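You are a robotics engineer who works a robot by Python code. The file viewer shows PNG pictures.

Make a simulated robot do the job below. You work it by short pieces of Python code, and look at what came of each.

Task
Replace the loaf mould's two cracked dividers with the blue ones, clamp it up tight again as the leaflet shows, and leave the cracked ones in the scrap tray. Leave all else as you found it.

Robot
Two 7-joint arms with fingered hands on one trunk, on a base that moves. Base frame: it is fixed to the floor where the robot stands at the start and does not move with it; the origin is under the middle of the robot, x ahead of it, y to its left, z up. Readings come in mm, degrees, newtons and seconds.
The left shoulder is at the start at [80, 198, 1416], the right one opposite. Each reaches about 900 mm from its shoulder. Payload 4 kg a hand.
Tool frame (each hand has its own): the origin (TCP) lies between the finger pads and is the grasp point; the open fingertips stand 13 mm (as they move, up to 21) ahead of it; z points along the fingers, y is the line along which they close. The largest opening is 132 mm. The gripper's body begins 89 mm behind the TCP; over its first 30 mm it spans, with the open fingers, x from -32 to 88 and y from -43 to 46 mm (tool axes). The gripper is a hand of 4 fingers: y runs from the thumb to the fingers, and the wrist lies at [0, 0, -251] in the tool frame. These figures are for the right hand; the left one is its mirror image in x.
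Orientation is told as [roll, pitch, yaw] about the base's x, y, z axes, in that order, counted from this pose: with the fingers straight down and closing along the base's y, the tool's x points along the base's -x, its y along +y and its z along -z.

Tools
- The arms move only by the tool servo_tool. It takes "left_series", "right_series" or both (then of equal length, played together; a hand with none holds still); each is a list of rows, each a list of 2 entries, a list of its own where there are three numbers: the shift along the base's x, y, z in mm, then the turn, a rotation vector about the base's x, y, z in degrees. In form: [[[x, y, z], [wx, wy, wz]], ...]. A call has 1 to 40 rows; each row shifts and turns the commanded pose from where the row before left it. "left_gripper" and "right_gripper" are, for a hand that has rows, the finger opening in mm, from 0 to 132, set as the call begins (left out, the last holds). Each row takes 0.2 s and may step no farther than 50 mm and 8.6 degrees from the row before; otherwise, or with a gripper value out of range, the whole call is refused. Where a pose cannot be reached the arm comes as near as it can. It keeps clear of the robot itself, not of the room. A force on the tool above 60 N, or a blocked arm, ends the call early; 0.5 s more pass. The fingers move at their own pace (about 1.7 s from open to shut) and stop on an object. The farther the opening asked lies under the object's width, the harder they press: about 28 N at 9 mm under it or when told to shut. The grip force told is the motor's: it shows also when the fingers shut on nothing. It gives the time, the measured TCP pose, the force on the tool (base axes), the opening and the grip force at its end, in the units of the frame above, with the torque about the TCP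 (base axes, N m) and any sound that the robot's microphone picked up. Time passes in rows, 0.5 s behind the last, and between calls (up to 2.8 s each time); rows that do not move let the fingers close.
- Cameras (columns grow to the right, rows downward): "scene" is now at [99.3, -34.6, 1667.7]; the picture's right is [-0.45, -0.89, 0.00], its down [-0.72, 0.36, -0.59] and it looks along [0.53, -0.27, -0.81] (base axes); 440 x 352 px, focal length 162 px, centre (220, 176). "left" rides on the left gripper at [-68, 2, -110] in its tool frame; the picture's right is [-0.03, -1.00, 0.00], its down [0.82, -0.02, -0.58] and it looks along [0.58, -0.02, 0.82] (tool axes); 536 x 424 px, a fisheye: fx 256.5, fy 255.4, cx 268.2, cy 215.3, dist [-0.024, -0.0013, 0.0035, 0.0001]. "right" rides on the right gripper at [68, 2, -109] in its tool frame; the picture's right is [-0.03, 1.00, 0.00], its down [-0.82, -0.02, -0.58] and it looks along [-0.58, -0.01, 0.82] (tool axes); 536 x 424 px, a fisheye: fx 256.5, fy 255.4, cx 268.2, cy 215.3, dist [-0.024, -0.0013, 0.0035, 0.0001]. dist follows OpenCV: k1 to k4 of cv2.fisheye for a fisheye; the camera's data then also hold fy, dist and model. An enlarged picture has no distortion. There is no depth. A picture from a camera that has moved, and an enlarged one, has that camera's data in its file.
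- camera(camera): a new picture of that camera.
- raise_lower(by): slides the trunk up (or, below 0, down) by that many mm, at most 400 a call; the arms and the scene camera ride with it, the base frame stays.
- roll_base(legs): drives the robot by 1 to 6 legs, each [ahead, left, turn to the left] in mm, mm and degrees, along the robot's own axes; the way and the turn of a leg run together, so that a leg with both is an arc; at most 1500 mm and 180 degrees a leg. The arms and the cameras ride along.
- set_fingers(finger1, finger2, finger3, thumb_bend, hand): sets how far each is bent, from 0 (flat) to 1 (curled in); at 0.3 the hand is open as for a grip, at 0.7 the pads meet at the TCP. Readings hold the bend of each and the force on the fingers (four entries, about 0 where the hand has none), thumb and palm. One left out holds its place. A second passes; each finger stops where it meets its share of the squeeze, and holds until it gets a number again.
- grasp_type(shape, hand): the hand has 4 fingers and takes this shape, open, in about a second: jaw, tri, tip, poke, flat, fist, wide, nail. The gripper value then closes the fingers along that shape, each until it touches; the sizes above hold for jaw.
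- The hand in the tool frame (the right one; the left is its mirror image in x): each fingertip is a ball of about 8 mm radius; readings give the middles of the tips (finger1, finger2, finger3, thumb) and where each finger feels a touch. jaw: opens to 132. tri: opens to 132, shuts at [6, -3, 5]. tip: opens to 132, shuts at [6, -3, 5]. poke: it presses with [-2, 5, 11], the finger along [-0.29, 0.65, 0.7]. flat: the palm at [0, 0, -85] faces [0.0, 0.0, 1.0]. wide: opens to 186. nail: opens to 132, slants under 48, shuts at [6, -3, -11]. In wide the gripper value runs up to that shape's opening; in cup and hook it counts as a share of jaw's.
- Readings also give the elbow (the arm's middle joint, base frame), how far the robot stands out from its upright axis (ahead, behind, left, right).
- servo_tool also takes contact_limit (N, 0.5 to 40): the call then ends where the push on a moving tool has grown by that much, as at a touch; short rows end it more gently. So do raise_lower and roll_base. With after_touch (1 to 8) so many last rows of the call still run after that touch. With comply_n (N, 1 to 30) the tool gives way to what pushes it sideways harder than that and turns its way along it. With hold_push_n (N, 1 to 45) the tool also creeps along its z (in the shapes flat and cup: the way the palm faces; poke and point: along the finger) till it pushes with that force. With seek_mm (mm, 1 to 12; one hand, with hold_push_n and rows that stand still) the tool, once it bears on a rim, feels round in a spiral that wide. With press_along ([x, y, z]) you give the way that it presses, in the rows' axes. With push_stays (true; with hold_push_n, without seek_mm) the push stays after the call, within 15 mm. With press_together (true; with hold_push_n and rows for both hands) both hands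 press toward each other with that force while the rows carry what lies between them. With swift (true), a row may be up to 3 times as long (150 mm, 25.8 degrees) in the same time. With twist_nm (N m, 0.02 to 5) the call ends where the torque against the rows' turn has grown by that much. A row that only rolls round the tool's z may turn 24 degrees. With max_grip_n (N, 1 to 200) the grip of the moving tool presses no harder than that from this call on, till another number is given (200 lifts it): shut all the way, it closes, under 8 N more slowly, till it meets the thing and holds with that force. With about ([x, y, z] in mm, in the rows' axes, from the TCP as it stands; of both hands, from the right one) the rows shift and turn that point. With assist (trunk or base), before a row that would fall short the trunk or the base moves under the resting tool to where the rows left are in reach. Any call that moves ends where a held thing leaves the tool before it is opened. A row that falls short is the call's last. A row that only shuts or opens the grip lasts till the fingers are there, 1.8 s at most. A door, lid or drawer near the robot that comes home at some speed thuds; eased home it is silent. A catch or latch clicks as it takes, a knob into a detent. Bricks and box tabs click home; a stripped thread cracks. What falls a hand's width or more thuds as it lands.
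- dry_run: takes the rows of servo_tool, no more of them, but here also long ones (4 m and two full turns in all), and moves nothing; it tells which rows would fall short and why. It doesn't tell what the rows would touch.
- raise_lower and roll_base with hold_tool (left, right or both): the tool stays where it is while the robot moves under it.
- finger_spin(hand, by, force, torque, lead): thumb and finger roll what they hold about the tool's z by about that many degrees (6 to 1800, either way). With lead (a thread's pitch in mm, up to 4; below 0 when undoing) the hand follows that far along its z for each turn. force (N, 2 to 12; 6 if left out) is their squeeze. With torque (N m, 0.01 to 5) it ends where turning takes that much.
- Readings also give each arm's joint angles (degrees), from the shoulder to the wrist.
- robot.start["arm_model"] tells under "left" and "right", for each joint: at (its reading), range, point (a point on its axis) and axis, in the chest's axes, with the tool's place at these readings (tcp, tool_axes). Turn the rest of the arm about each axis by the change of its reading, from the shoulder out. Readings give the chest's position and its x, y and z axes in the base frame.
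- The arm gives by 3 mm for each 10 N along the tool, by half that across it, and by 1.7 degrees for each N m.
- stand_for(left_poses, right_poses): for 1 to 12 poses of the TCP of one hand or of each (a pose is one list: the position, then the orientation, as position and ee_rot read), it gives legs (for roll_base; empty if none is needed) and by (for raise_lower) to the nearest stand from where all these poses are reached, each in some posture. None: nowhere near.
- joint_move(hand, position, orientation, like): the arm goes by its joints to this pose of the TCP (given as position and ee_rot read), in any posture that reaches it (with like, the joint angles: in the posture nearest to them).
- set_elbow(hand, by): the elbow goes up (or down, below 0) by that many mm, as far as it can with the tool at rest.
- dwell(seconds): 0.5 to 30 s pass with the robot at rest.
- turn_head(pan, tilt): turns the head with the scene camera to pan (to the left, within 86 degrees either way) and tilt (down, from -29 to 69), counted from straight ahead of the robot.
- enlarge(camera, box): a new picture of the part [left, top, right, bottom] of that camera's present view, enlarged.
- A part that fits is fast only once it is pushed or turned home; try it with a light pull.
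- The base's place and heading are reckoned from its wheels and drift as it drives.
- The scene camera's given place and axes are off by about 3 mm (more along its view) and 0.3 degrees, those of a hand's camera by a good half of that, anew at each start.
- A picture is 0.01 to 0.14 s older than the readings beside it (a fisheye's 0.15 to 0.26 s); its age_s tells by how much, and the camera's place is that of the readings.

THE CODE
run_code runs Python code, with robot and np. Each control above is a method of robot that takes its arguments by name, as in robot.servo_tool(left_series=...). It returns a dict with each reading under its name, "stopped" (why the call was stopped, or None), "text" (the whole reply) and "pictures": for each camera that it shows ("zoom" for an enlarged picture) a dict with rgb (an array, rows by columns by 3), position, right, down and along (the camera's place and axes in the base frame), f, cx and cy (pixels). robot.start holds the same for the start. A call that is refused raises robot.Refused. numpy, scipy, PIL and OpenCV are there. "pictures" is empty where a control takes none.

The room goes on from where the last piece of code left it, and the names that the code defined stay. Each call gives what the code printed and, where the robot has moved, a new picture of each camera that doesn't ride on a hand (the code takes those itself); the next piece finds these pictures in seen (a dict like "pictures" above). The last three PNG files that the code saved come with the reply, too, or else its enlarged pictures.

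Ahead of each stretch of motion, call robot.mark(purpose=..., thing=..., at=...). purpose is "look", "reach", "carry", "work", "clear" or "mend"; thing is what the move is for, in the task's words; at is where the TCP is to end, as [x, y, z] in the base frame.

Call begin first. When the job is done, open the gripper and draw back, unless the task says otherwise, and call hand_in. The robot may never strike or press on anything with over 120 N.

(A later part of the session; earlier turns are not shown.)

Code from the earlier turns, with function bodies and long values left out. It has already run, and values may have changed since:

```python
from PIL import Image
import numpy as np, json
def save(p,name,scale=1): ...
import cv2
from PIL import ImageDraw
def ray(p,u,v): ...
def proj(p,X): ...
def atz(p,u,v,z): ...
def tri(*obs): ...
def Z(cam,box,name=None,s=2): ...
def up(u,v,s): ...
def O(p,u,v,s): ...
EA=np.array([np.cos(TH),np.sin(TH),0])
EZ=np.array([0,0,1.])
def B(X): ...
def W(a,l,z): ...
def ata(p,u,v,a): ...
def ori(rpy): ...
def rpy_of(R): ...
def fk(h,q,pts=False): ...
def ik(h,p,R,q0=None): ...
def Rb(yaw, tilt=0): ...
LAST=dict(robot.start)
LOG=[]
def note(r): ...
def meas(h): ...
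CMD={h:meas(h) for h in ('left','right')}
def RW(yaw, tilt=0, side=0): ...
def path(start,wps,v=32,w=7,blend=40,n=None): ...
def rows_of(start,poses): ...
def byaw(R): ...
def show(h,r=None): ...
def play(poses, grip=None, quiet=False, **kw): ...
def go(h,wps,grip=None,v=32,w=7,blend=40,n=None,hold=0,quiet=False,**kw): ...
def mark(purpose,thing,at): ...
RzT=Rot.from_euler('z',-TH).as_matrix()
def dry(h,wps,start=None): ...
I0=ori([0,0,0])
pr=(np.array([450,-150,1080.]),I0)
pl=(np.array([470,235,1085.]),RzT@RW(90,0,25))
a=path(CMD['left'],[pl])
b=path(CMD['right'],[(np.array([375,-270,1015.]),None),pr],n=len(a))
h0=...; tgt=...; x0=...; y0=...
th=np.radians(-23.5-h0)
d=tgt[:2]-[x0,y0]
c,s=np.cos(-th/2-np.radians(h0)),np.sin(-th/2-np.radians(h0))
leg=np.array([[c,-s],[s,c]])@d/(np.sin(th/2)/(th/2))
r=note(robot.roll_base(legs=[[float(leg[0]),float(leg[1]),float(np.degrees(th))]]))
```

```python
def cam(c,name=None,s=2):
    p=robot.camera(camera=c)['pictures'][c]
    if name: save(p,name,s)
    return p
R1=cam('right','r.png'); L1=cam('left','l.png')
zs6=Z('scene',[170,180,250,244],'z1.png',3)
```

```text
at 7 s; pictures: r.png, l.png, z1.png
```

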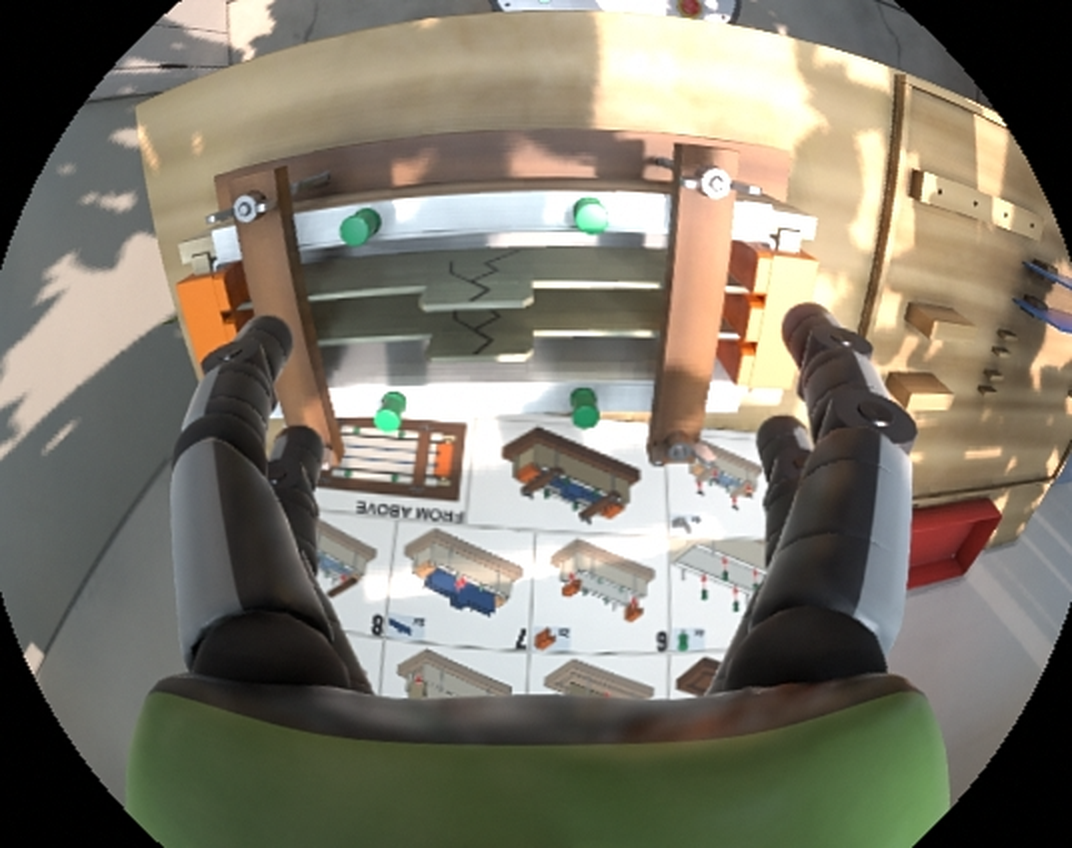

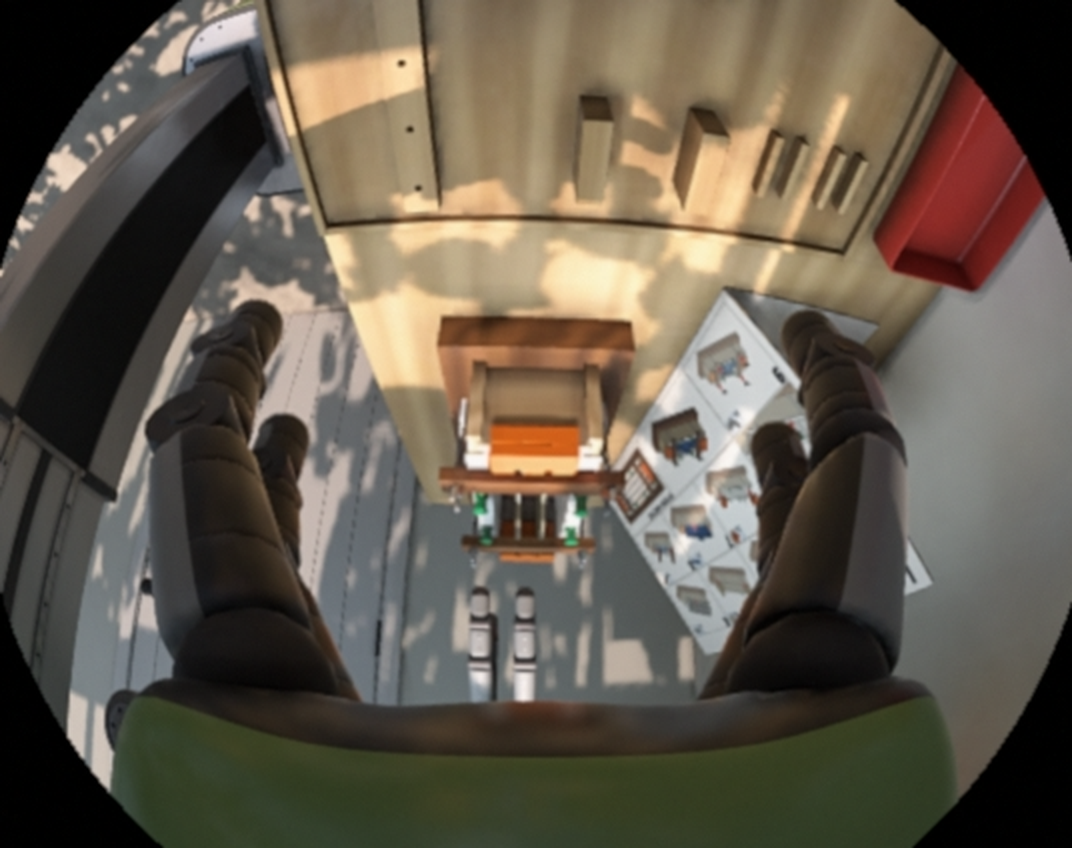

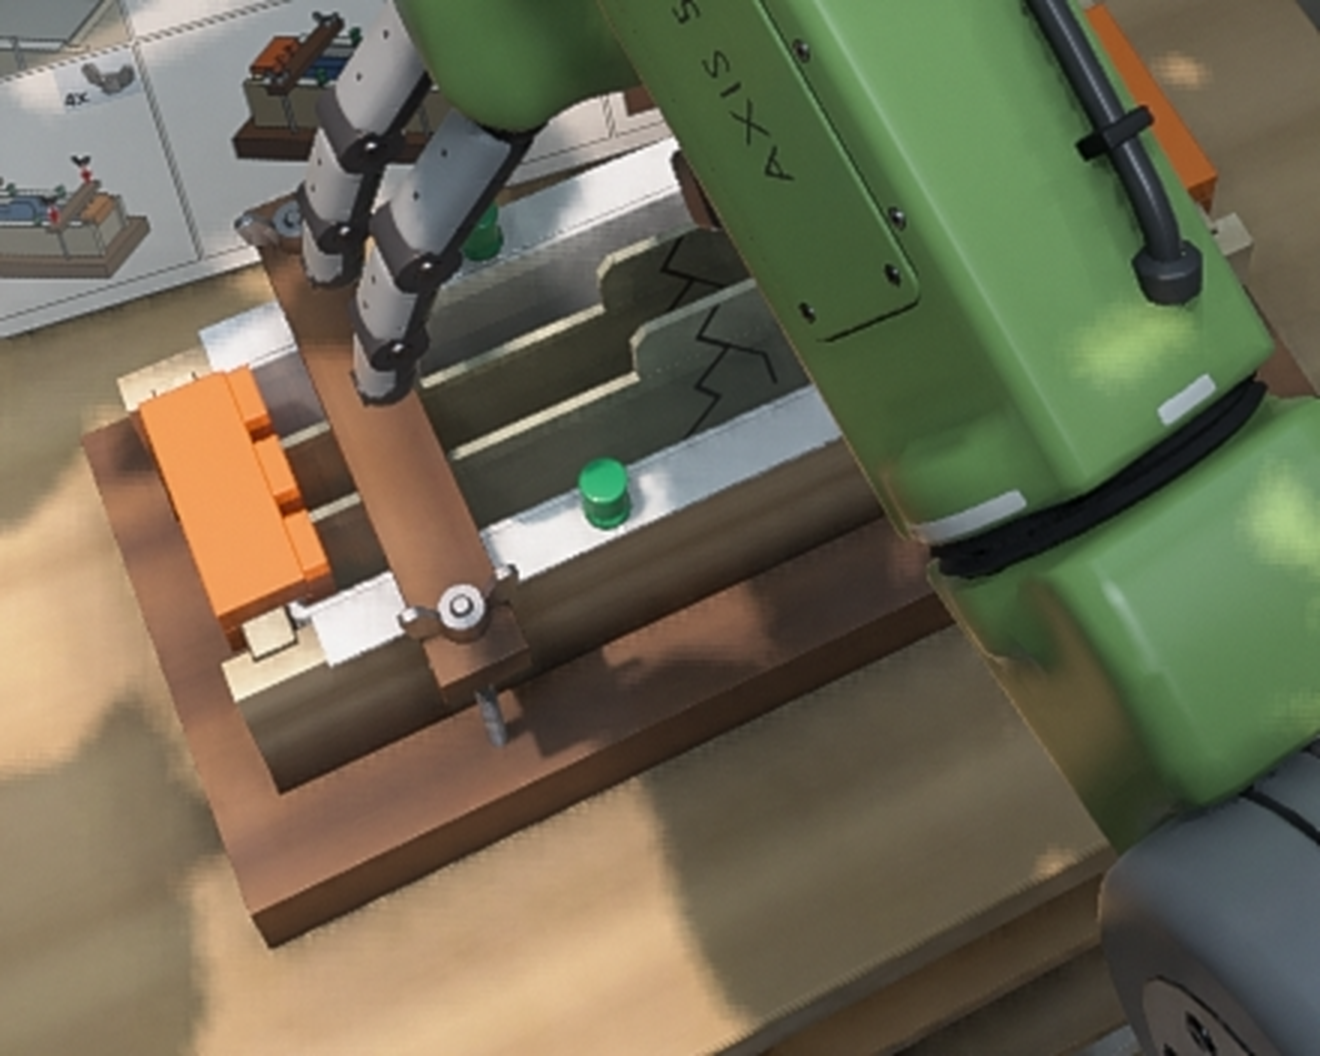

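```python
SZ={'scene':(440,352),'left':(536,424),'right':(536,424)}
def look(c,X,half,name=None,N=900,base=None,upv=None):
    X=np.array(X,float); p0=base or cam(c); o=np.array(p0['position'],float)
    al=X-o; D=np.linalg.norm(al); al/=D
    if upv is None: upv=EZ if abs(al[2])<0.9 else EA
    rt=np.cross(al,upv); rt/=np.linalg.norm(rt); dn=np.cross(al,rt)
    uv=np.array([proj(p0,X+half*(i*rt+j*dn)) for i in(-1,0,1) for j in(-1,0,1)])
    w,h=SZ[c]; box=[max(0,uv[:,0].min()),max(0,uv[:,1].min()),min(w,uv[:,0].max()),min(h,uv[:,1].max())]
    for k in (0,1):
        if box[k+2]-box[k]<16:
            m=np.clip((box[k]+box[k+2])/2,8,(w,h)[k]-8); box[k],box[k+2]=m-8,m+8
    z=Z(c,box)
    f=N/2*D/half; v=dict(position=np.array(z['position'],float),right=rt,down=dn,along=al,f=f,cx=(N-1)/2,cy=(N-1)/2,cam=c)
    K=np.array([[z['f'],0,z['cx']],[0,z['f'],z['cy']],[0,0,1]]); Kv=np.array([[f,0,v['cx']],[0,f,v['cy']],[0,0,1]])
    H=K@np.array([z['right'],z['down'],z['along']])@np.array([rt,dn,al]).T@np.linalg.inv(Kv)
    v['rgb']=cv2.warpPerspective(np.asarray(z['rgb']).astype(np.uint8),H,(N,N),flags=cv2.INTER_CUBIC|cv2.WARP_INVERSE_MAP)
    if c!='scene': v['tool']=meas(c)
    if name: save(v,name)
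    return v
def sheet(vs,name,cols=2,gamma=1.0):
    ims=[np.asarray(v['rgb'] if isinstance(v,dict) else v) for v in vs]
    while len(ims)%cols: ims.append(np.zeros_like(ims[0]))
    im=np.vstack([np.hstack(ims[i:i+cols]) for i in range(0,len(ims),cols)])
    if gamma!=1: im=(255*(im/255.)**gamma).astype(np.uint8)
    Image.fromarray(im).save(name)
g={k:atz(R1,*up(*uv,2),984) for k,uv in dict(NL=(716,183),NR=(247,208),FL=(677,453)).items()}
for k in g: print(k,B(g[k]))
g['FR']=g['NR']+g['FL']-g['NL']
vR1={k:look('right',g[k],25,N=600,base=R1,upv=EA+EZ) for k in ('FL','FR','NL','NR')}
vL1={k:look('left',g[k],25,N=600,base=L1) for k in ('FL','FR','NL','NR')}
sheet(list(vR1.values()),'r.png'); sheet(list(vL1.values()),'l.png')
vv=look('right',W(640,-300,950),200,'z1.png',N=1200,base=R1,upv=EA)
```

```text
NL [ 577.2 -202.   984. ]
NR [ 574.1 -404.4  984. ]
FL [ 716.6 -205.9  984. ]
at 7 s; pictures: r.png, l.png, z1.png
```

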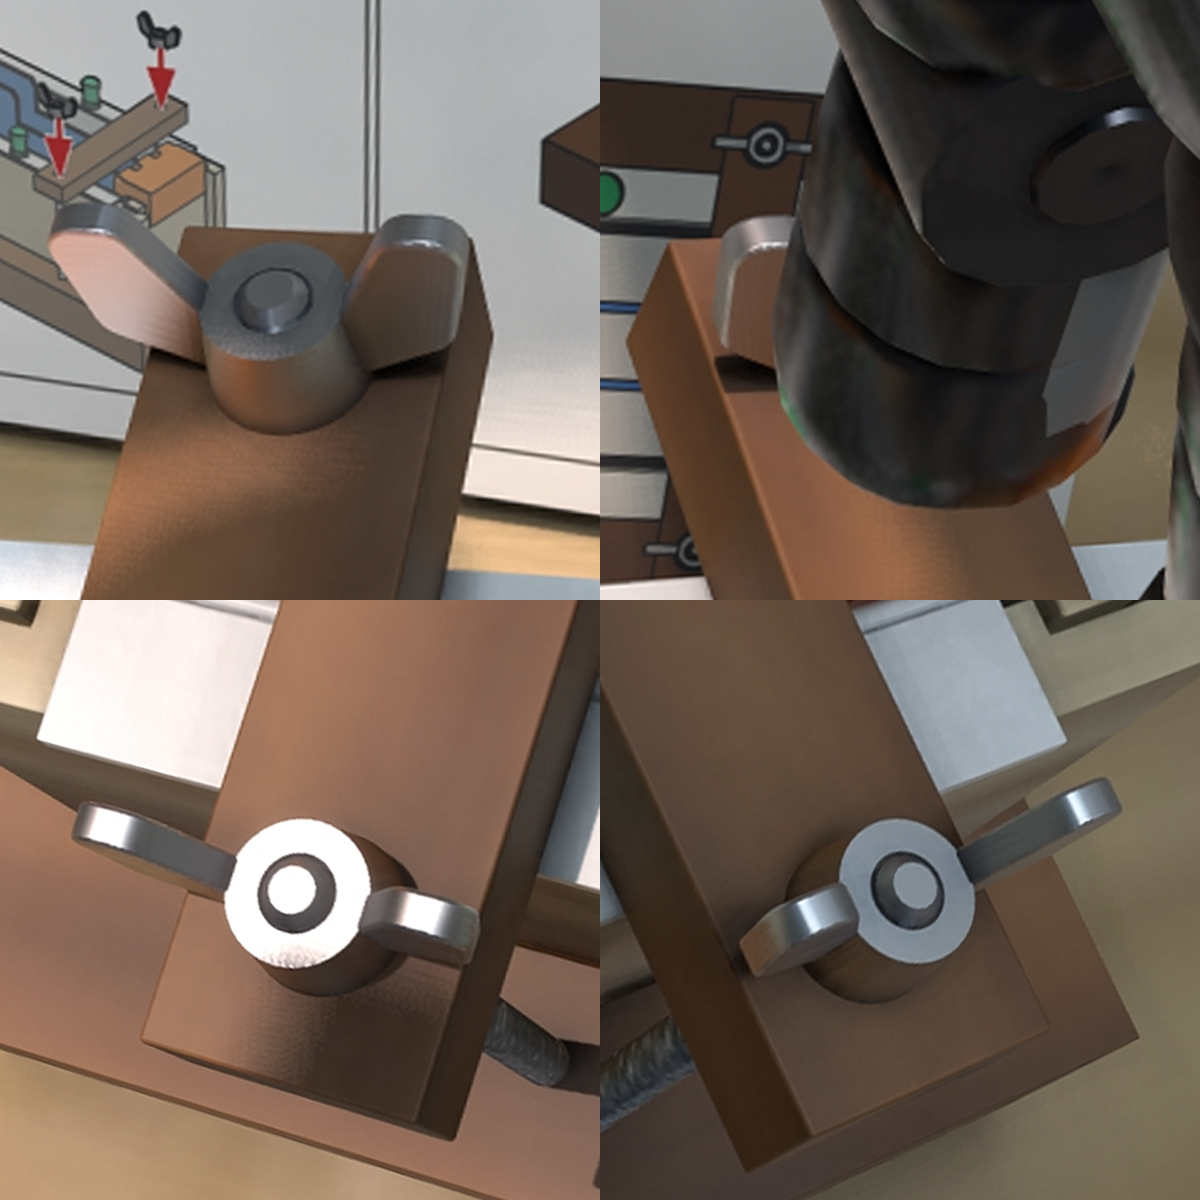

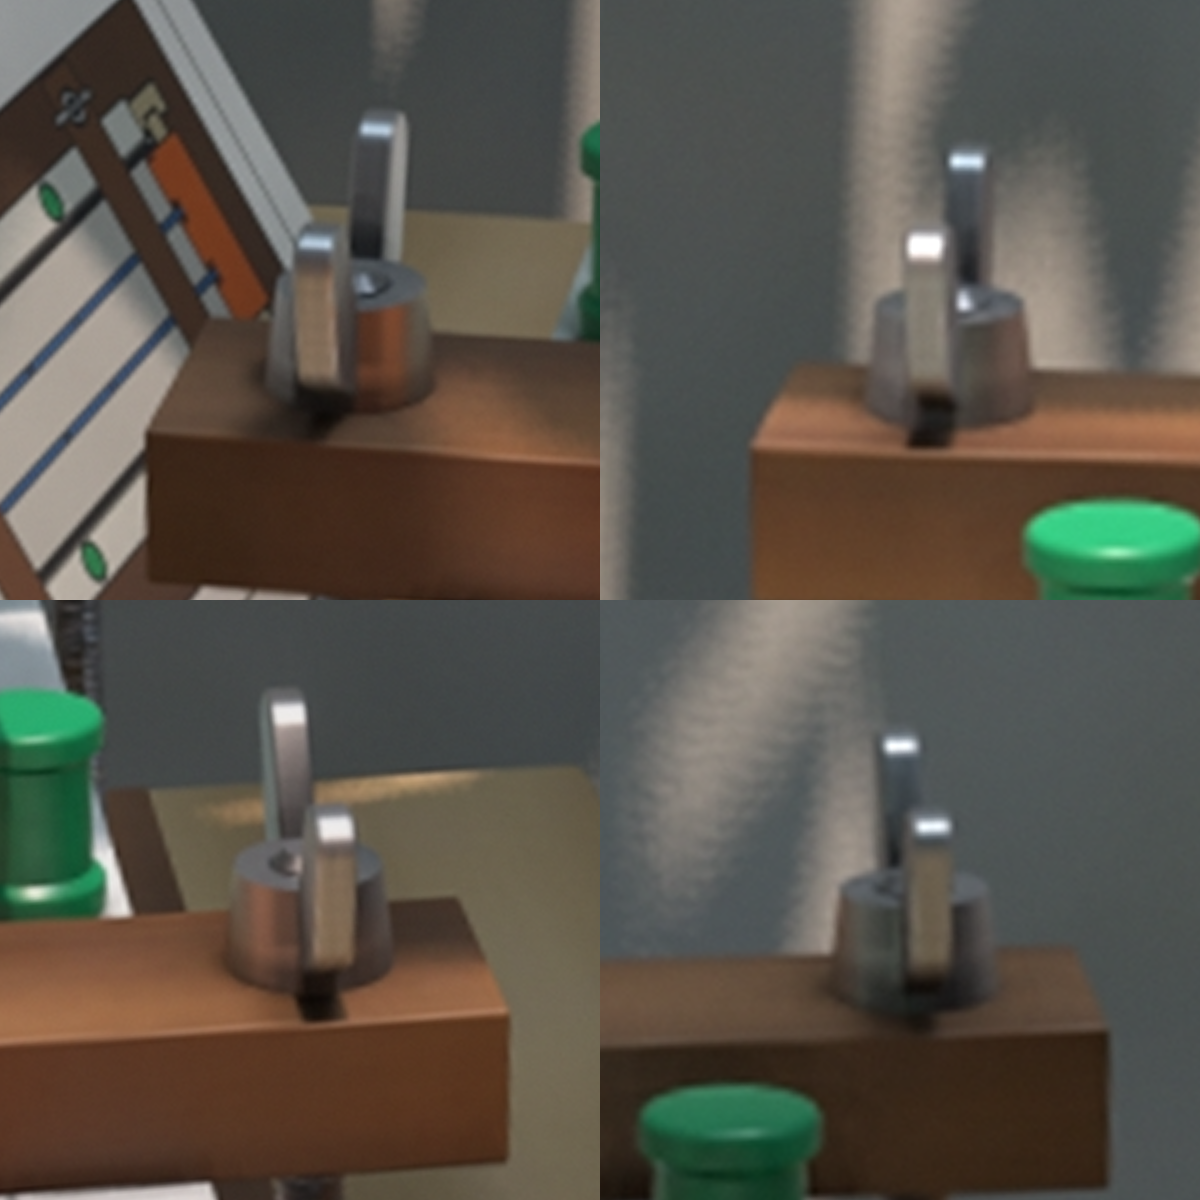

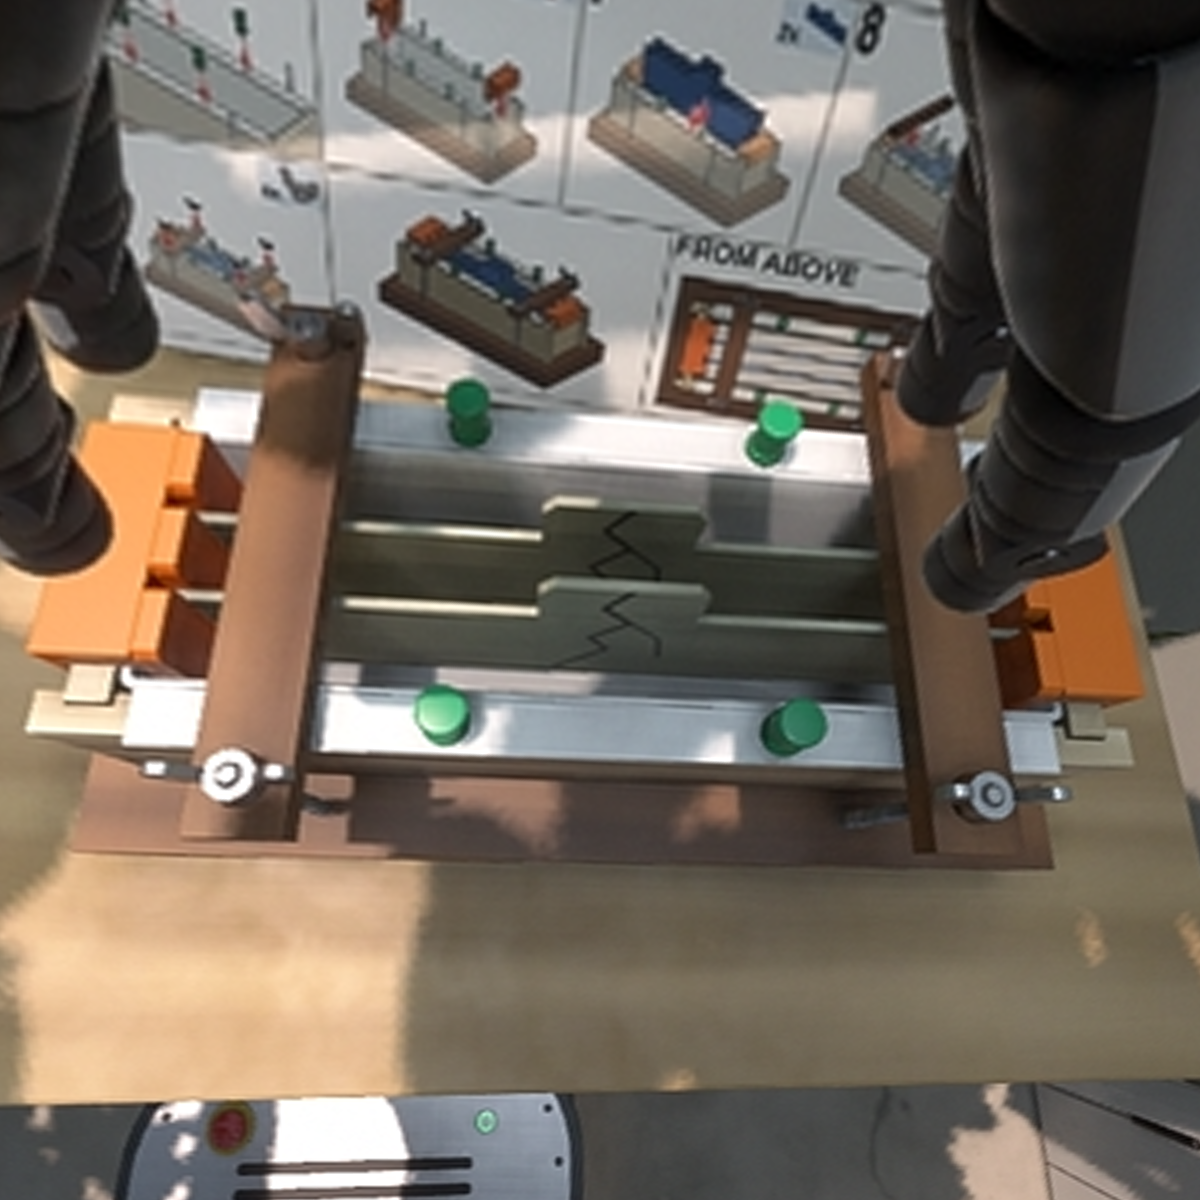

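```python
def T(*obs):
    X,e=tri(*obs); return B(X),e
print('FL',T((vR1['FL'],273,300),(vL1['FL'],353,283)),T((vR1['FL'],273,300),(vL1['FL'],353,283),O(zs6,290,218,3)))
print('NL',T((vR1['NL'],297,293),(vL1['NL'],307,262)),T((vR1['NL'],297,293),(vL1['NL'],307,262),O(zs6,461,606,3)))
print('NR',T((vR1['NR'],307,290),(vL1['NR'],315,284)))
print('NL wing L top',T((vR1['NL'],103,227),(vL1['NL'],335,222)))
print('NL wing R top',T((vR1['NL'],415,310),(vL1['NL'],288,105)))
print('NR wing L top',T((vR1['NR'],218,310),(vL1['NR'],332,222)))
print('NR wing R top',T((vR1['NR'],490,203),(vL1['NR'],298,140)))
print('FL wing L top',T((vR1['FL'],85,218),(vL1['FL'],318,240)))
print('FL wing R top',T((vR1['FL'],420,230),(vL1['FL'],377,124)))
print('barL NL corner top',T((vR1['NL'],142,440),(vL1['NL'],509,411)))
print('barL NR corner top',T((vR1['NL'],416,520),(vL1['NL'],459,299)))
print('barL FL corner top',T((vR1['FL'],184,227),(vL1['FL'],147,432)))
print('barR NL corner top',T((vR1['NR'],209,538),(vL1['NR'],508,428)))
print('barR NL corner bot',T((vR1['NR'],148,572),(vL1['NR'],508,587)))
# wing profile of FL in its own plane
def ata(p,u,v,a):
    o,d=ray(p,u,v); return o+d*(a-o@EA)/(d@EA)
X=tri((vR1['FL'],273,300),(vL1['FL'],353,283))[0]; a0=X@EA
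for uv in [(50,245),(58,228),(100,232),(80,295),(112,333),(205,362),(197,300),(385,245),(440,248),(458,270),(455,340),(370,372)]:
    print(uv,B(ata(vR1['FL'],*uv,a0-1.7))-B(X))
```

```text
FL (array([ 712.8, -204.8,  987. ]), [1.1, 1.1]) (array([ 711.3, -203.4,  986.3]), [3.2, 0.7, 3.8])
NL (array([ 576.9, -202.7,  987.1]), [0.4, 0.4]) (array([ 575.2, -201.9,  985.6]), [2.3, 2.1, 4.1])
NR (array([ 573.6, -404.2,  985.5]), [0.8, 0.8])
NL wing L top (array([ 576.9, -188.4,  996.3]), [0.5, 0.5])
NL wing R top (array([ 576.7, -215.6,  996.3]), [0.6, 0.6])
NR wing L top (array([ 573.9, -390.4,  994.6]), [0.9, 0.9])
NR wing R top (array([ 573.5, -418.6,  994.2]), [0.8, 0.8])
FL wing L top (array([ 713.3, -190.7,  996.2]), [1.1, 1.1])
FL wing R top (array([ 713.1, -218.5,  996. ]), [1.1, 1.1])
barL NL corner top (array([ 562.1, -189.8,  978.1]), [0.5, 0.5])
barL NR corner top (array([ 561.9, -215.2,  977.7]), [0.6, 0.6])
barL FL corner top (array([ 727.7, -192.1,  977.9]), [1.1, 1.1])
barR NL corner top (array([ 559. , -390.7,  976.4]), [0.6, 0.6])
barR NL corner bot (array([ 558.9, -391.3,  962.6]), [0.7, 0.7])
(50, 245) [-1.7 16.2 10.2]
(58, 228) [-1.7 14.9 12.4]
(100, 232) [-1.7 11.5 12. ]
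(80, 295) [-1.7 15.2  3.8]
(112, 333) [-1.7 13.6 -1.2]
(205, 362) [-1.7  6.3 -4.7]
(197, 300) [-1.7  5.2  3.6]
(385, 245) [ -1.7 -11.8  11.3]
(440, 248) [ -1.7 -16.1  11.1]
(458, 270) [ -1.7 -17.2   8.5]
(455, 340) [ -1.7 -15.6  -0.6]
(370, 372) [-1.7 -7.7 -5.3]
at 7 s; pictures: none, as the robot has not moved
```

```python
ST={'NL':np.array([576.9,-202.7]),'FL':np.array([712.8,-204.8]),'NR':np.array([573.6,-404.2]),'FR':np.array([709.5,-406.3])}
mark('reach','near left wing nut',W(*ST['NL'],997))
r=go('right',[(W(*ST['NL'],1026),RW(-90.5))],grip=30,w=8)
print(r['right_fingertips'],r['right_joint angles'],r['right_bend'],r['chest position'])
show('left')
R2=cam('right','r.png'); 
vR2=look('right',W(*ST['NL'],1000),45,'z1.png',base=R2)
vL2=look('left',W(*ST['NL'],1005),45,'z2.png')
```

```text
right: t=10.8 B=[ 575.1 -202.1 1026.4] rpy=[  0.2   0.1 -90.7] d=[-1.8  0.6  0.4] F=[0.  0.2 0. ] M=[0.01, 0.01, 0.04] w=29.1 g=0.0 ff=[0.1, 0.0, 0.0, 0.0, 0.1, 0.0]
[[17.6, 22.6, 5.6], [-17.9, 23.2, 6.7], [-16.9, -22.8, 6.5], [17.9, -23.7, 4.9]] [-20.8, -27.2, 65.4, 78.5, 111.1, 158.3, 132.2] [0.61, 0.61, 0.61, 0.61] [109.8, -183.2, 1432.7]
left: t=10.8 B=[ 641.4  110.1 1087.7] rpy=[-0.1 25.  89.7] d=[-0.9  1.  -1.6] F=[ 0.9  1.  -0.8] M=[-0.02, 0.0, 0.05] w=131.7 g=0.1 ff=[0.0, 0.0, 0.0, 0.1, 0.1, 0.0]
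at 11 s; pictures: scene, r.png, z1.png, z2.png
```

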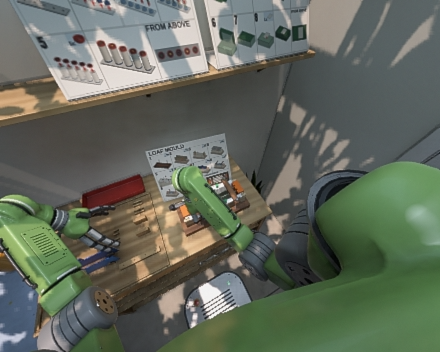

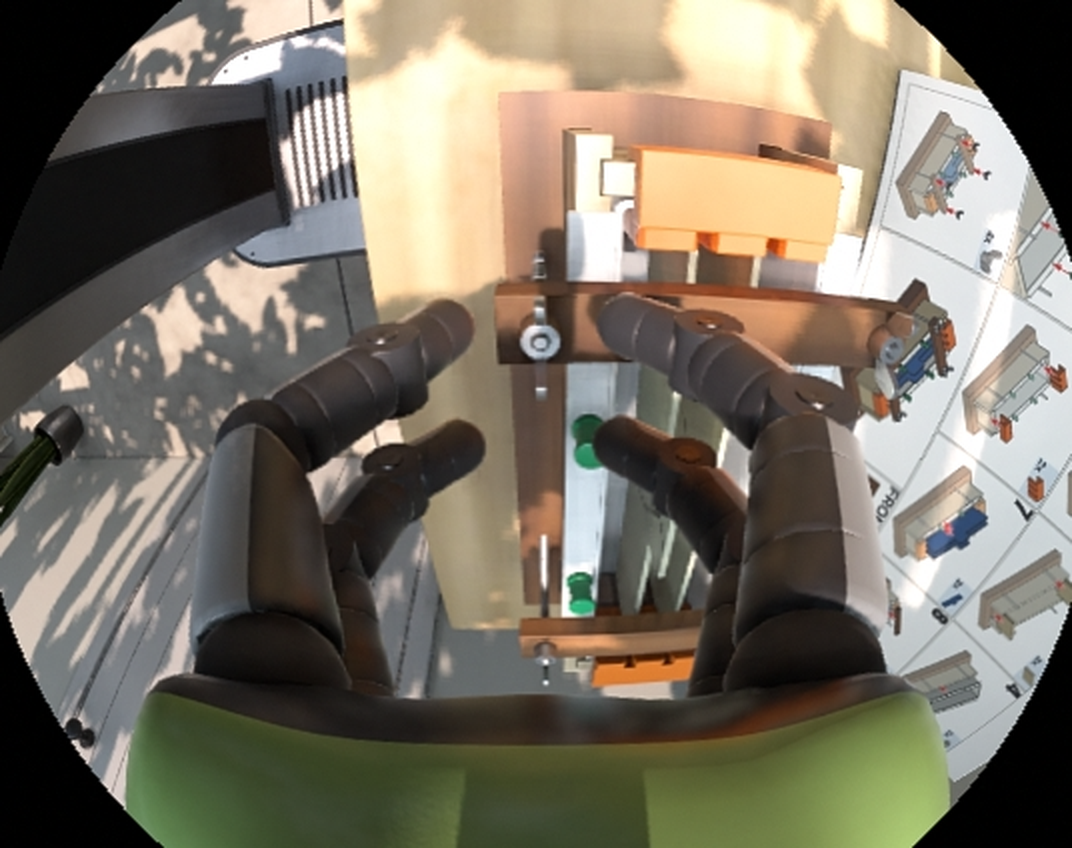

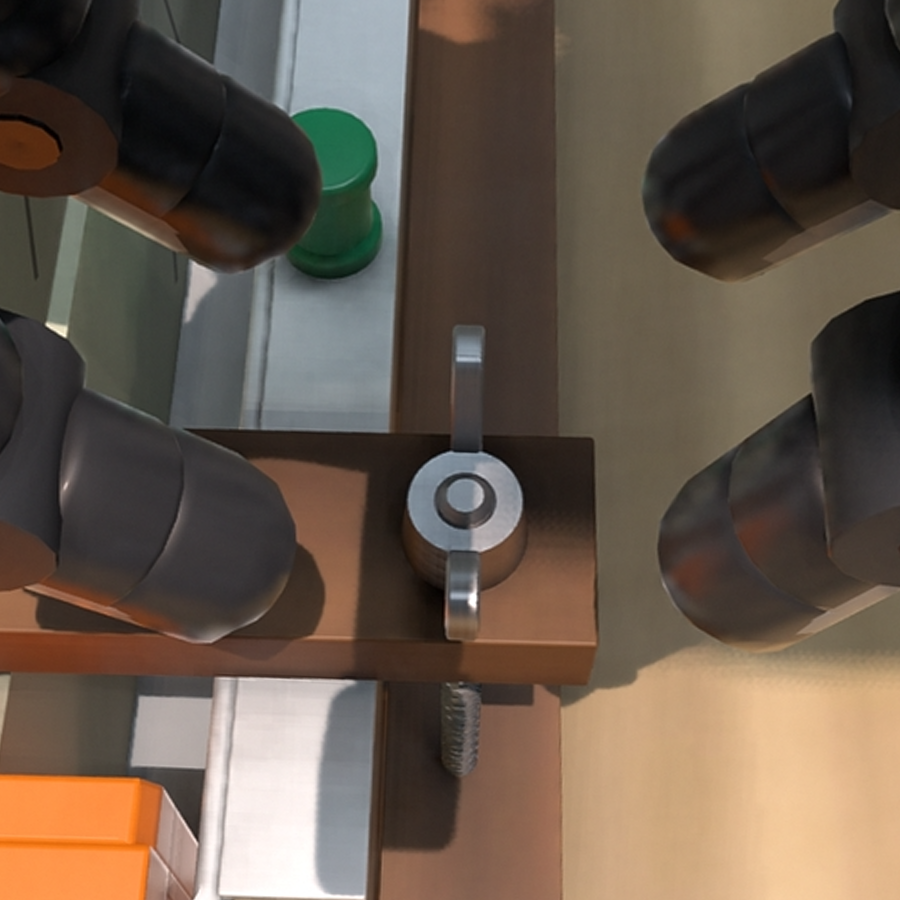

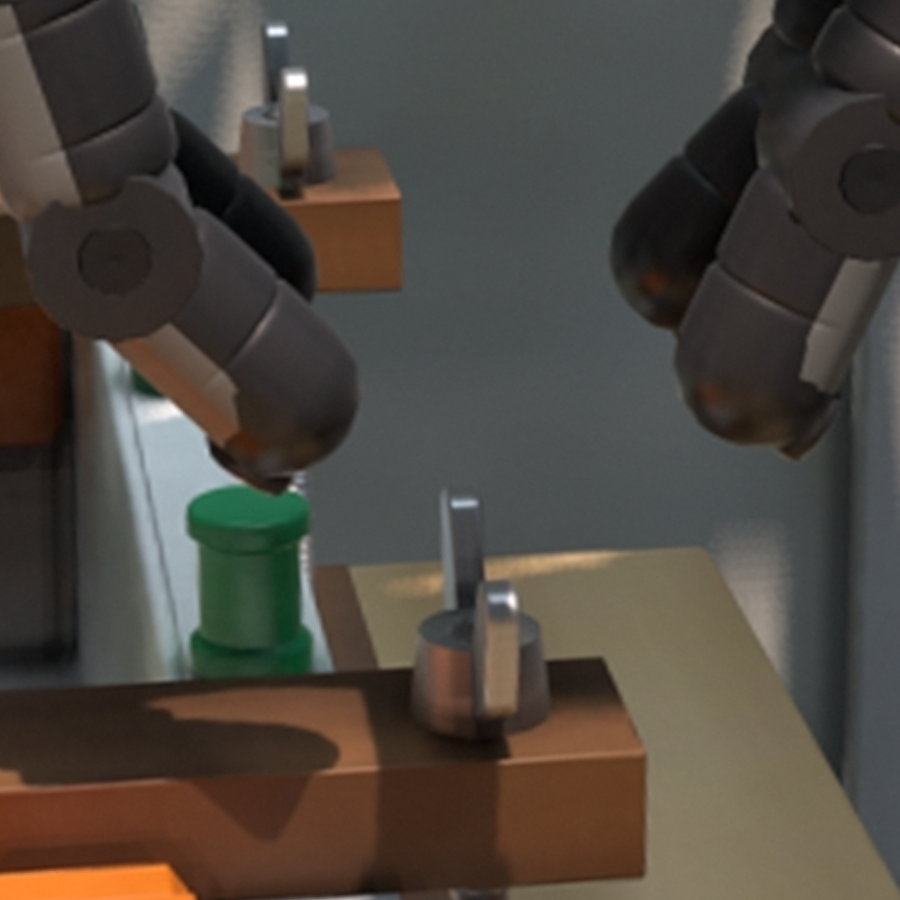

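```python
print(T((vR1['NL'],297,293),(vR2,465,500)), T((vR2,465,500),(vL2,480,630)), T((vR1['NL'],297,293),(vR2,465,500),(vL2,480,630)))
def tipsW(h):
    p,R=meas(h); return [p+R@np.array(t) for t in LAST[h+'_fingertips']]
def over(v,name=None,balls=(),pts=(),lines=(),r=8):
    im=Image.fromarray(np.asarray(v['rgb']).copy()); d=ImageDraw.Draw(im)
    for X in balls:
        X=np.array(X); dd=X-v['position']; D=np.linalg.norm(dd); dd/=D; e1=np.cross(dd,v['down']); e1/=np.linalg.norm(e1); e2=np.cross(dd,e1)
        d.line([tuple(proj(v,X+r*(np.cos(t)*e1+np.sin(t)*e2))) for t in np.linspace(0,2*np.pi,50)],fill=(0,255,0),width=1)
    for X in pts:
        u,w=proj(v,X); d.line([(u-8,w),(u+8,w)],fill=(255,0,0)); d.line([(u,w-8),(u,w+8)],fill=(255,0,0))
    for Ls in lines: d.line([tuple(proj(v,X)) for X in Ls],fill=(255,255,0),width=1)
    if name: im.save(name)
    return np.asarray(im)
tp2=tipsW('right')
over(vR2,'z1.png',balls=tp2); over(vL2,'z2.png',balls=tp2)
```

```text
(array([ 576.2, -203. ,  988. ]), [1.0, 1.0]) (array([ 574.4, -204. ,  984.9]), [0.8, 0.8]) (array([ 575.5, -202.7,  986.2]), [1.9, 0.8, 1.8])
at 11 s; pictures: z1.png, z2.png
```

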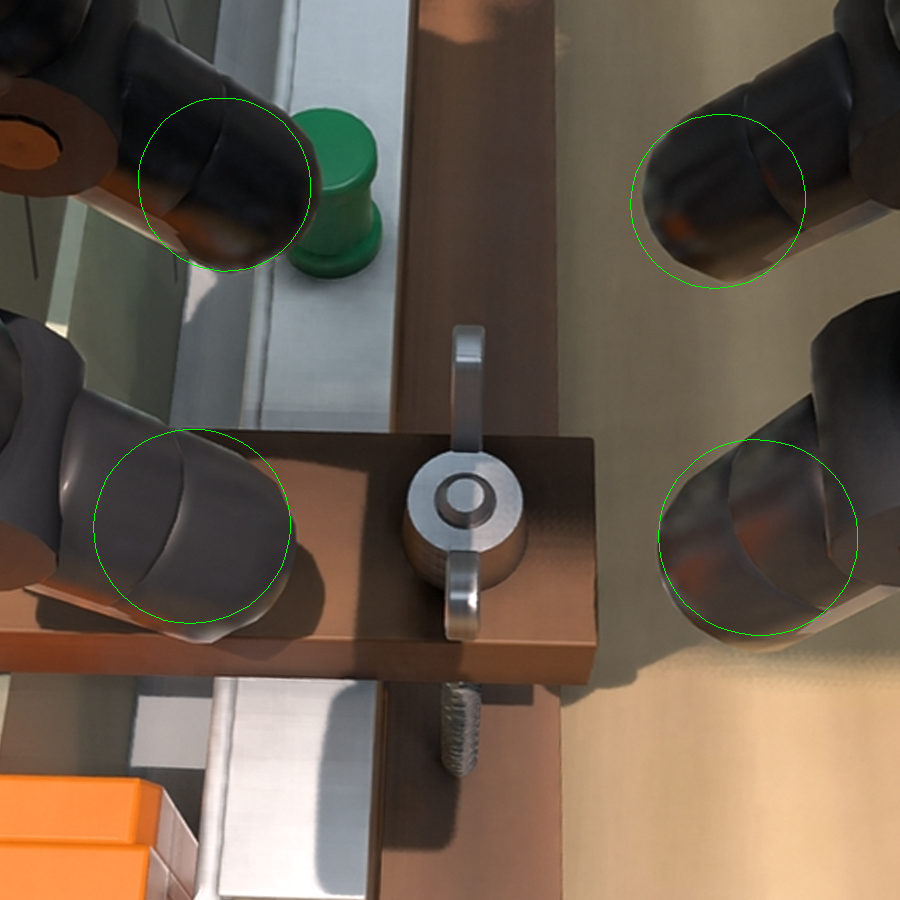

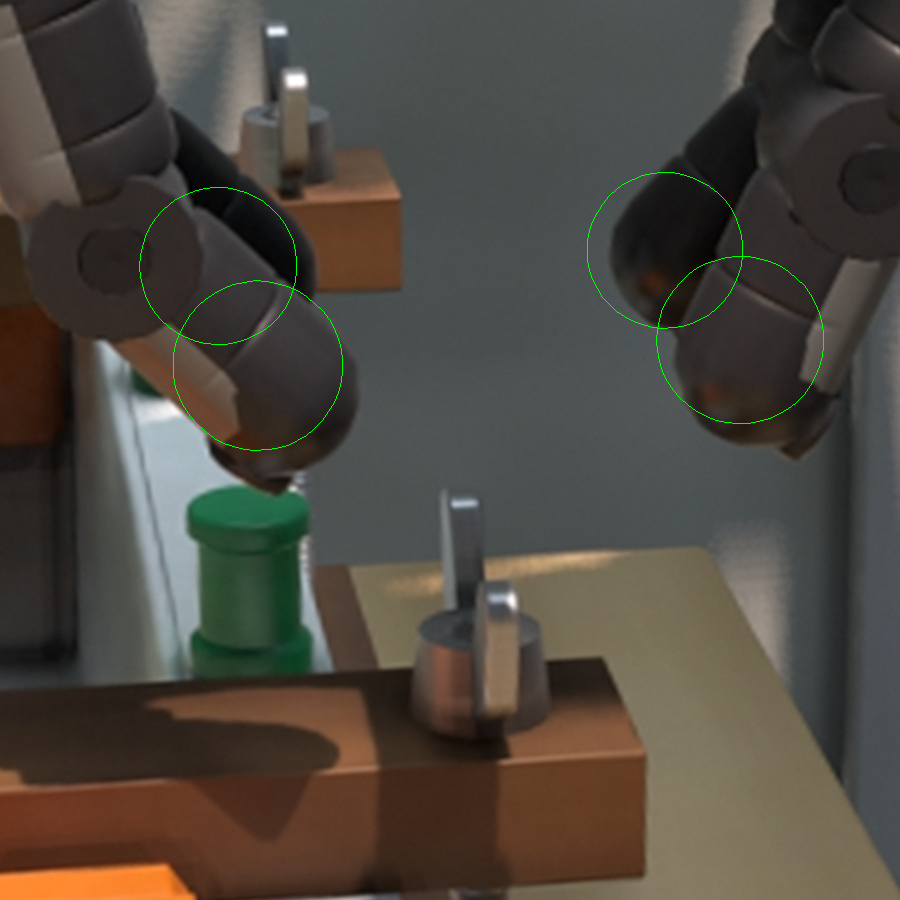

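```python
def aim(h,p):
    # commanded position that should bring the measured TCP to p
    return np.array(p,float)+(CMD[h][0]-meas(h)[0])
ST['NL']=np.array([575.3,-203.4])
r=go('right',[(aim('right',W(*ST['NL'],997.5)),RW(-90.5))],v=12)
vR3=look('right',W(*ST['NL'],992),35,'z1.png')
vL3=look('left',W(*ST['NL'],992),35,'z2.png')
print(r['right_fingertips'])
```

```text
right: t=12.7 B=[ 575.5 -201.4  999.7] rpy=[  0.1   0.  -90.6] d=[-1.7  2.6  2.6] F=[0.7 0.1 0.8] M=[0.01, -0.02, 0.0] w=29.1 g=0.0 ff=[0.0, 0.0, 0.0, 0.1, 0.0, 0.1]
[[17.6, 22.6, 5.6], [-17.9, 23.2, 6.7], [-16.9, -22.8, 6.5], [17.9, -23.7, 4.9]]
at 13 s; pictures: scene, z1.png, z2.png
```

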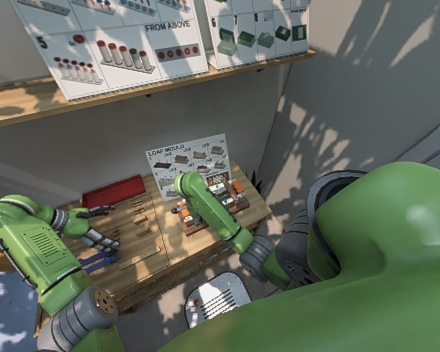

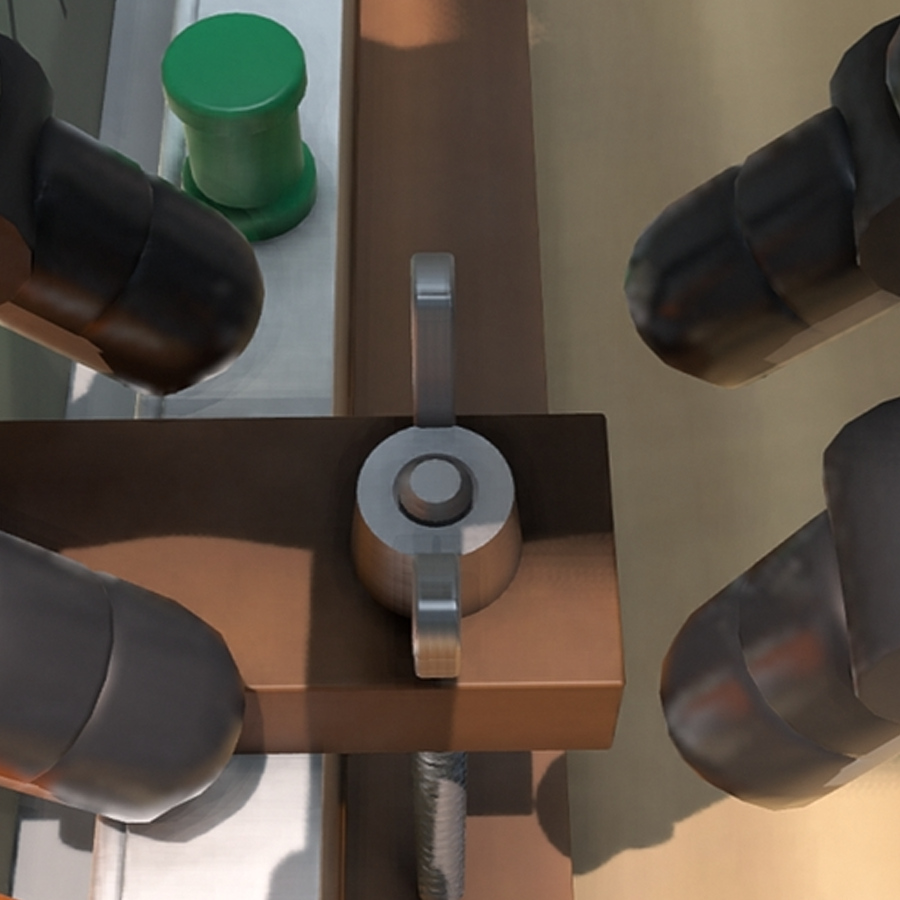

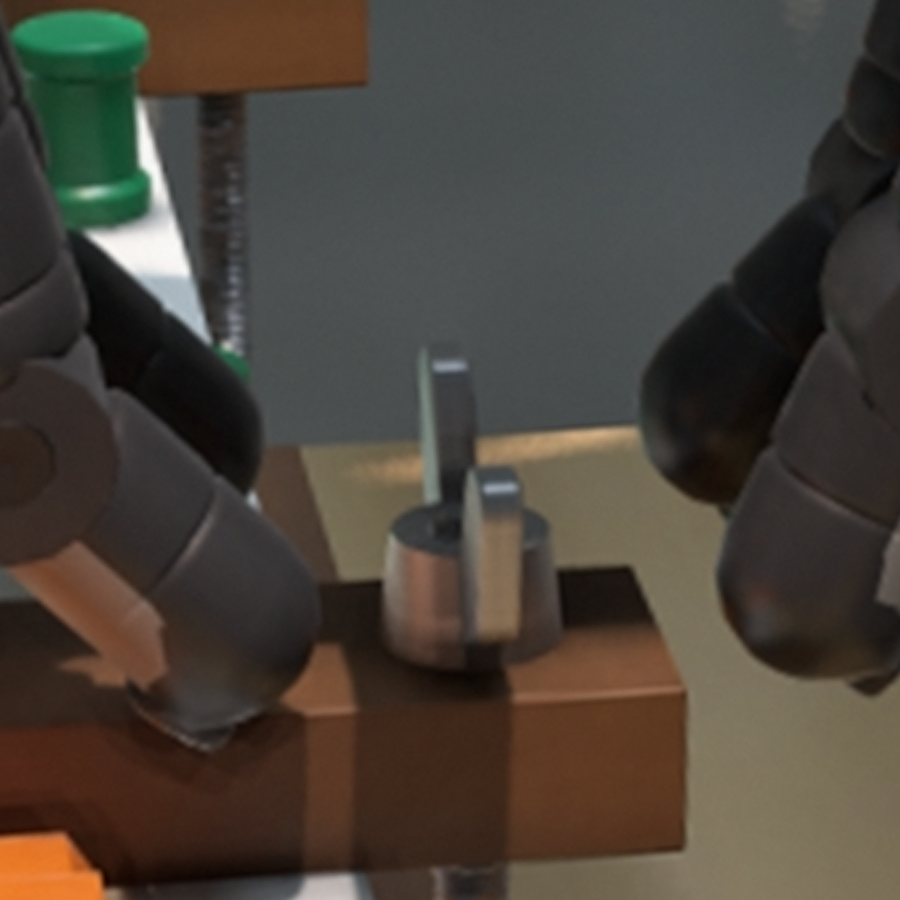

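```python
r=robot.camera(camera='right'); print(r.keys()); print(r['text'][:600])
print(B(atz(vR3,436,490,986.3)), T((vR3,436,490),(vL3,470,528)))
for v in (vR1['NL'],vR2,vR3): 
    p,R=v['tool']; print(B(v['position']),R.T@(v['position']-p))
print(B(r['pictures']['right']['position']))
print(LOG[-1]['text'])
```

```text
dict_keys(['stopped', 'text', 'taken', 'pictures'])
taken
[ 576.4 -203.1  986.3] (array([ 575.1, -203.1,  985.7]), [1.3, 1.3])
[ 553.1 -275.4 1192.3] [  68.9    1.8 -109.3]
[ 576.3 -133.2 1135.6] [  69.     0.8 -109.1]
[ 577.5 -132.6 1107.1] [  68.8    1.5 -107.4]
[ 577.5 -132.6 1107.1]
clock: 12.7
left_position: [632.1, -154.8, 1087.7]
left_ee_rot: [-0.1, 25.0, 66.2]
left_ft_force: [0.2, -0.5, -0.3]
left_moment: [-0.02, -0.01, 0.02]
left_width: 131.7
left_grasp_force: 0.0
left_shape: jaw
left_bend: [0.3, 0.3, 0.3, 0.3]
left_finger forces: [0.0, 0.1, 0.0, 0.0, 0.1, 0.0]
left_fingertips: [[-17.9, 74.4, 5.1], [18.0, 74.5, 4.7], [17.6, -74.1, 5.1], [-18.0, -74.2, 5.1]]
left_joint angles: [20.7, -17.9, 83.8, 45.8, 131.4, 165.1, -84.6]
left_elbow: [375.3, -40.8, 1241.6]
right_position: [447.4, -414.2, 999.7]
right_ee_rot: [0.1, 0.0, -114.1]
right_ft_force: [0.7, -0.2, 0.8]
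right_moment: [0.0, -0.02, 0.0]
right_width: 29.1
right_grasp_force: 0.0
right_shape: jaw
right_bend: [0.61, 0.61, 0.61, 0.61]
right_finger forces: [0.0, 0.0, 0.0, 0.1, 0.0, 0.1]
right_fingertips: [[17.6, 22.6, 5.6], [-17.9, 23.2, 6.7], [-16.9, -22.8, 6.5], [17.9, -23.7, 4.9]]
right_joint angles: [-20.7, -23.7, 55.6, 83.0, 115.9, 152.7, 136.9]
right_elbow: [152.1, -400.9, 1155.0]
right joints allow a turn about the tool's z of: [40.0, -320.0]
trunk travel left (down, up): [-834.0, 5.0]
robot x, y, heading: [105.2, -183.8, -23.9]
stands out: [552.0, 275.0, 402.0, 292.0]
chest position: [109.8, -183.2, 1432.7]
chest axes: [[0.9149, -0.4037, -0.0017], [0.4037, 0.9149, -0.0005], [0.0017, -0.0002, 1.0]]
head pan, tilt: [-26.7, 53.6]
at 13 s; pictures: none, as the robot has not moved
```

```python
mark('reach','near left wing nut',W(*ST['NL'],1000))
r=go('right',[(CMD['right'][0]+W(0.9,-0.2,2.5),None)],grip=0,n=1,hold=4,max_grip_n=28)
print(r['right_fingertips'],r['right_bend'],B(CMD['right'][0])); print([k for k in r.keys()])
vR4=look('right',W(*ST['NL'],992),35,'z1.png')
vL4=look('left',W(*ST['NL'],992),35,'z2.png')
```

```text
right: t=14.7 B=[ 577.6 -203.7 1002.3] rpy=[  0.1   0.1 -90.6] d=[-0.4  0.6  2.7] F=[ 0.7 -0.4  1.9] M=[0.02, -0.0, -0.01] w=0.0 g=28.4 ff=[26.5, 25.9, 24.9, 0.0, 25.3, 0.0]
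[[18.2, 5.7, 5.4], [-17.9, 5.8, 5.1], [-18.2, -5.7, 4.4], [18.9, -4.7, 4.2]] [0.71, 0.71, 0.71, 0.7] [ 578.  -204.2  999.6]
['stopped', 'text', 'clock', 'left_position', 'left_ee_rot', 'left_ft_force', 'left_mean force', 'left_moment', 'left_width', 'left_grasp_force', 'left_shape', 'left_bend', 'left_finger forces', 'left_fingertips', 'left_joint angles', 'left_elbow', 'right_position', 'right_ee_rot', 'right_ft_force', 'right_mean force', 'right_moment', 'right_width', 'right_grasp_force', 'right_shape', 'right_bend', 'right_finger forces', 'right_fingertips', 'right_touch', 'right_joint angles', 'right_elbow', "right joints allow a turn about the tool's z of", 'trunk travel left (down, up)', 'robot x, y, heading', 'stands out', 'chest position', 'chest axes', 'head pan, tilt', 'pictures']
at 15 s; pictures: scene, z1.png, z2.png
```

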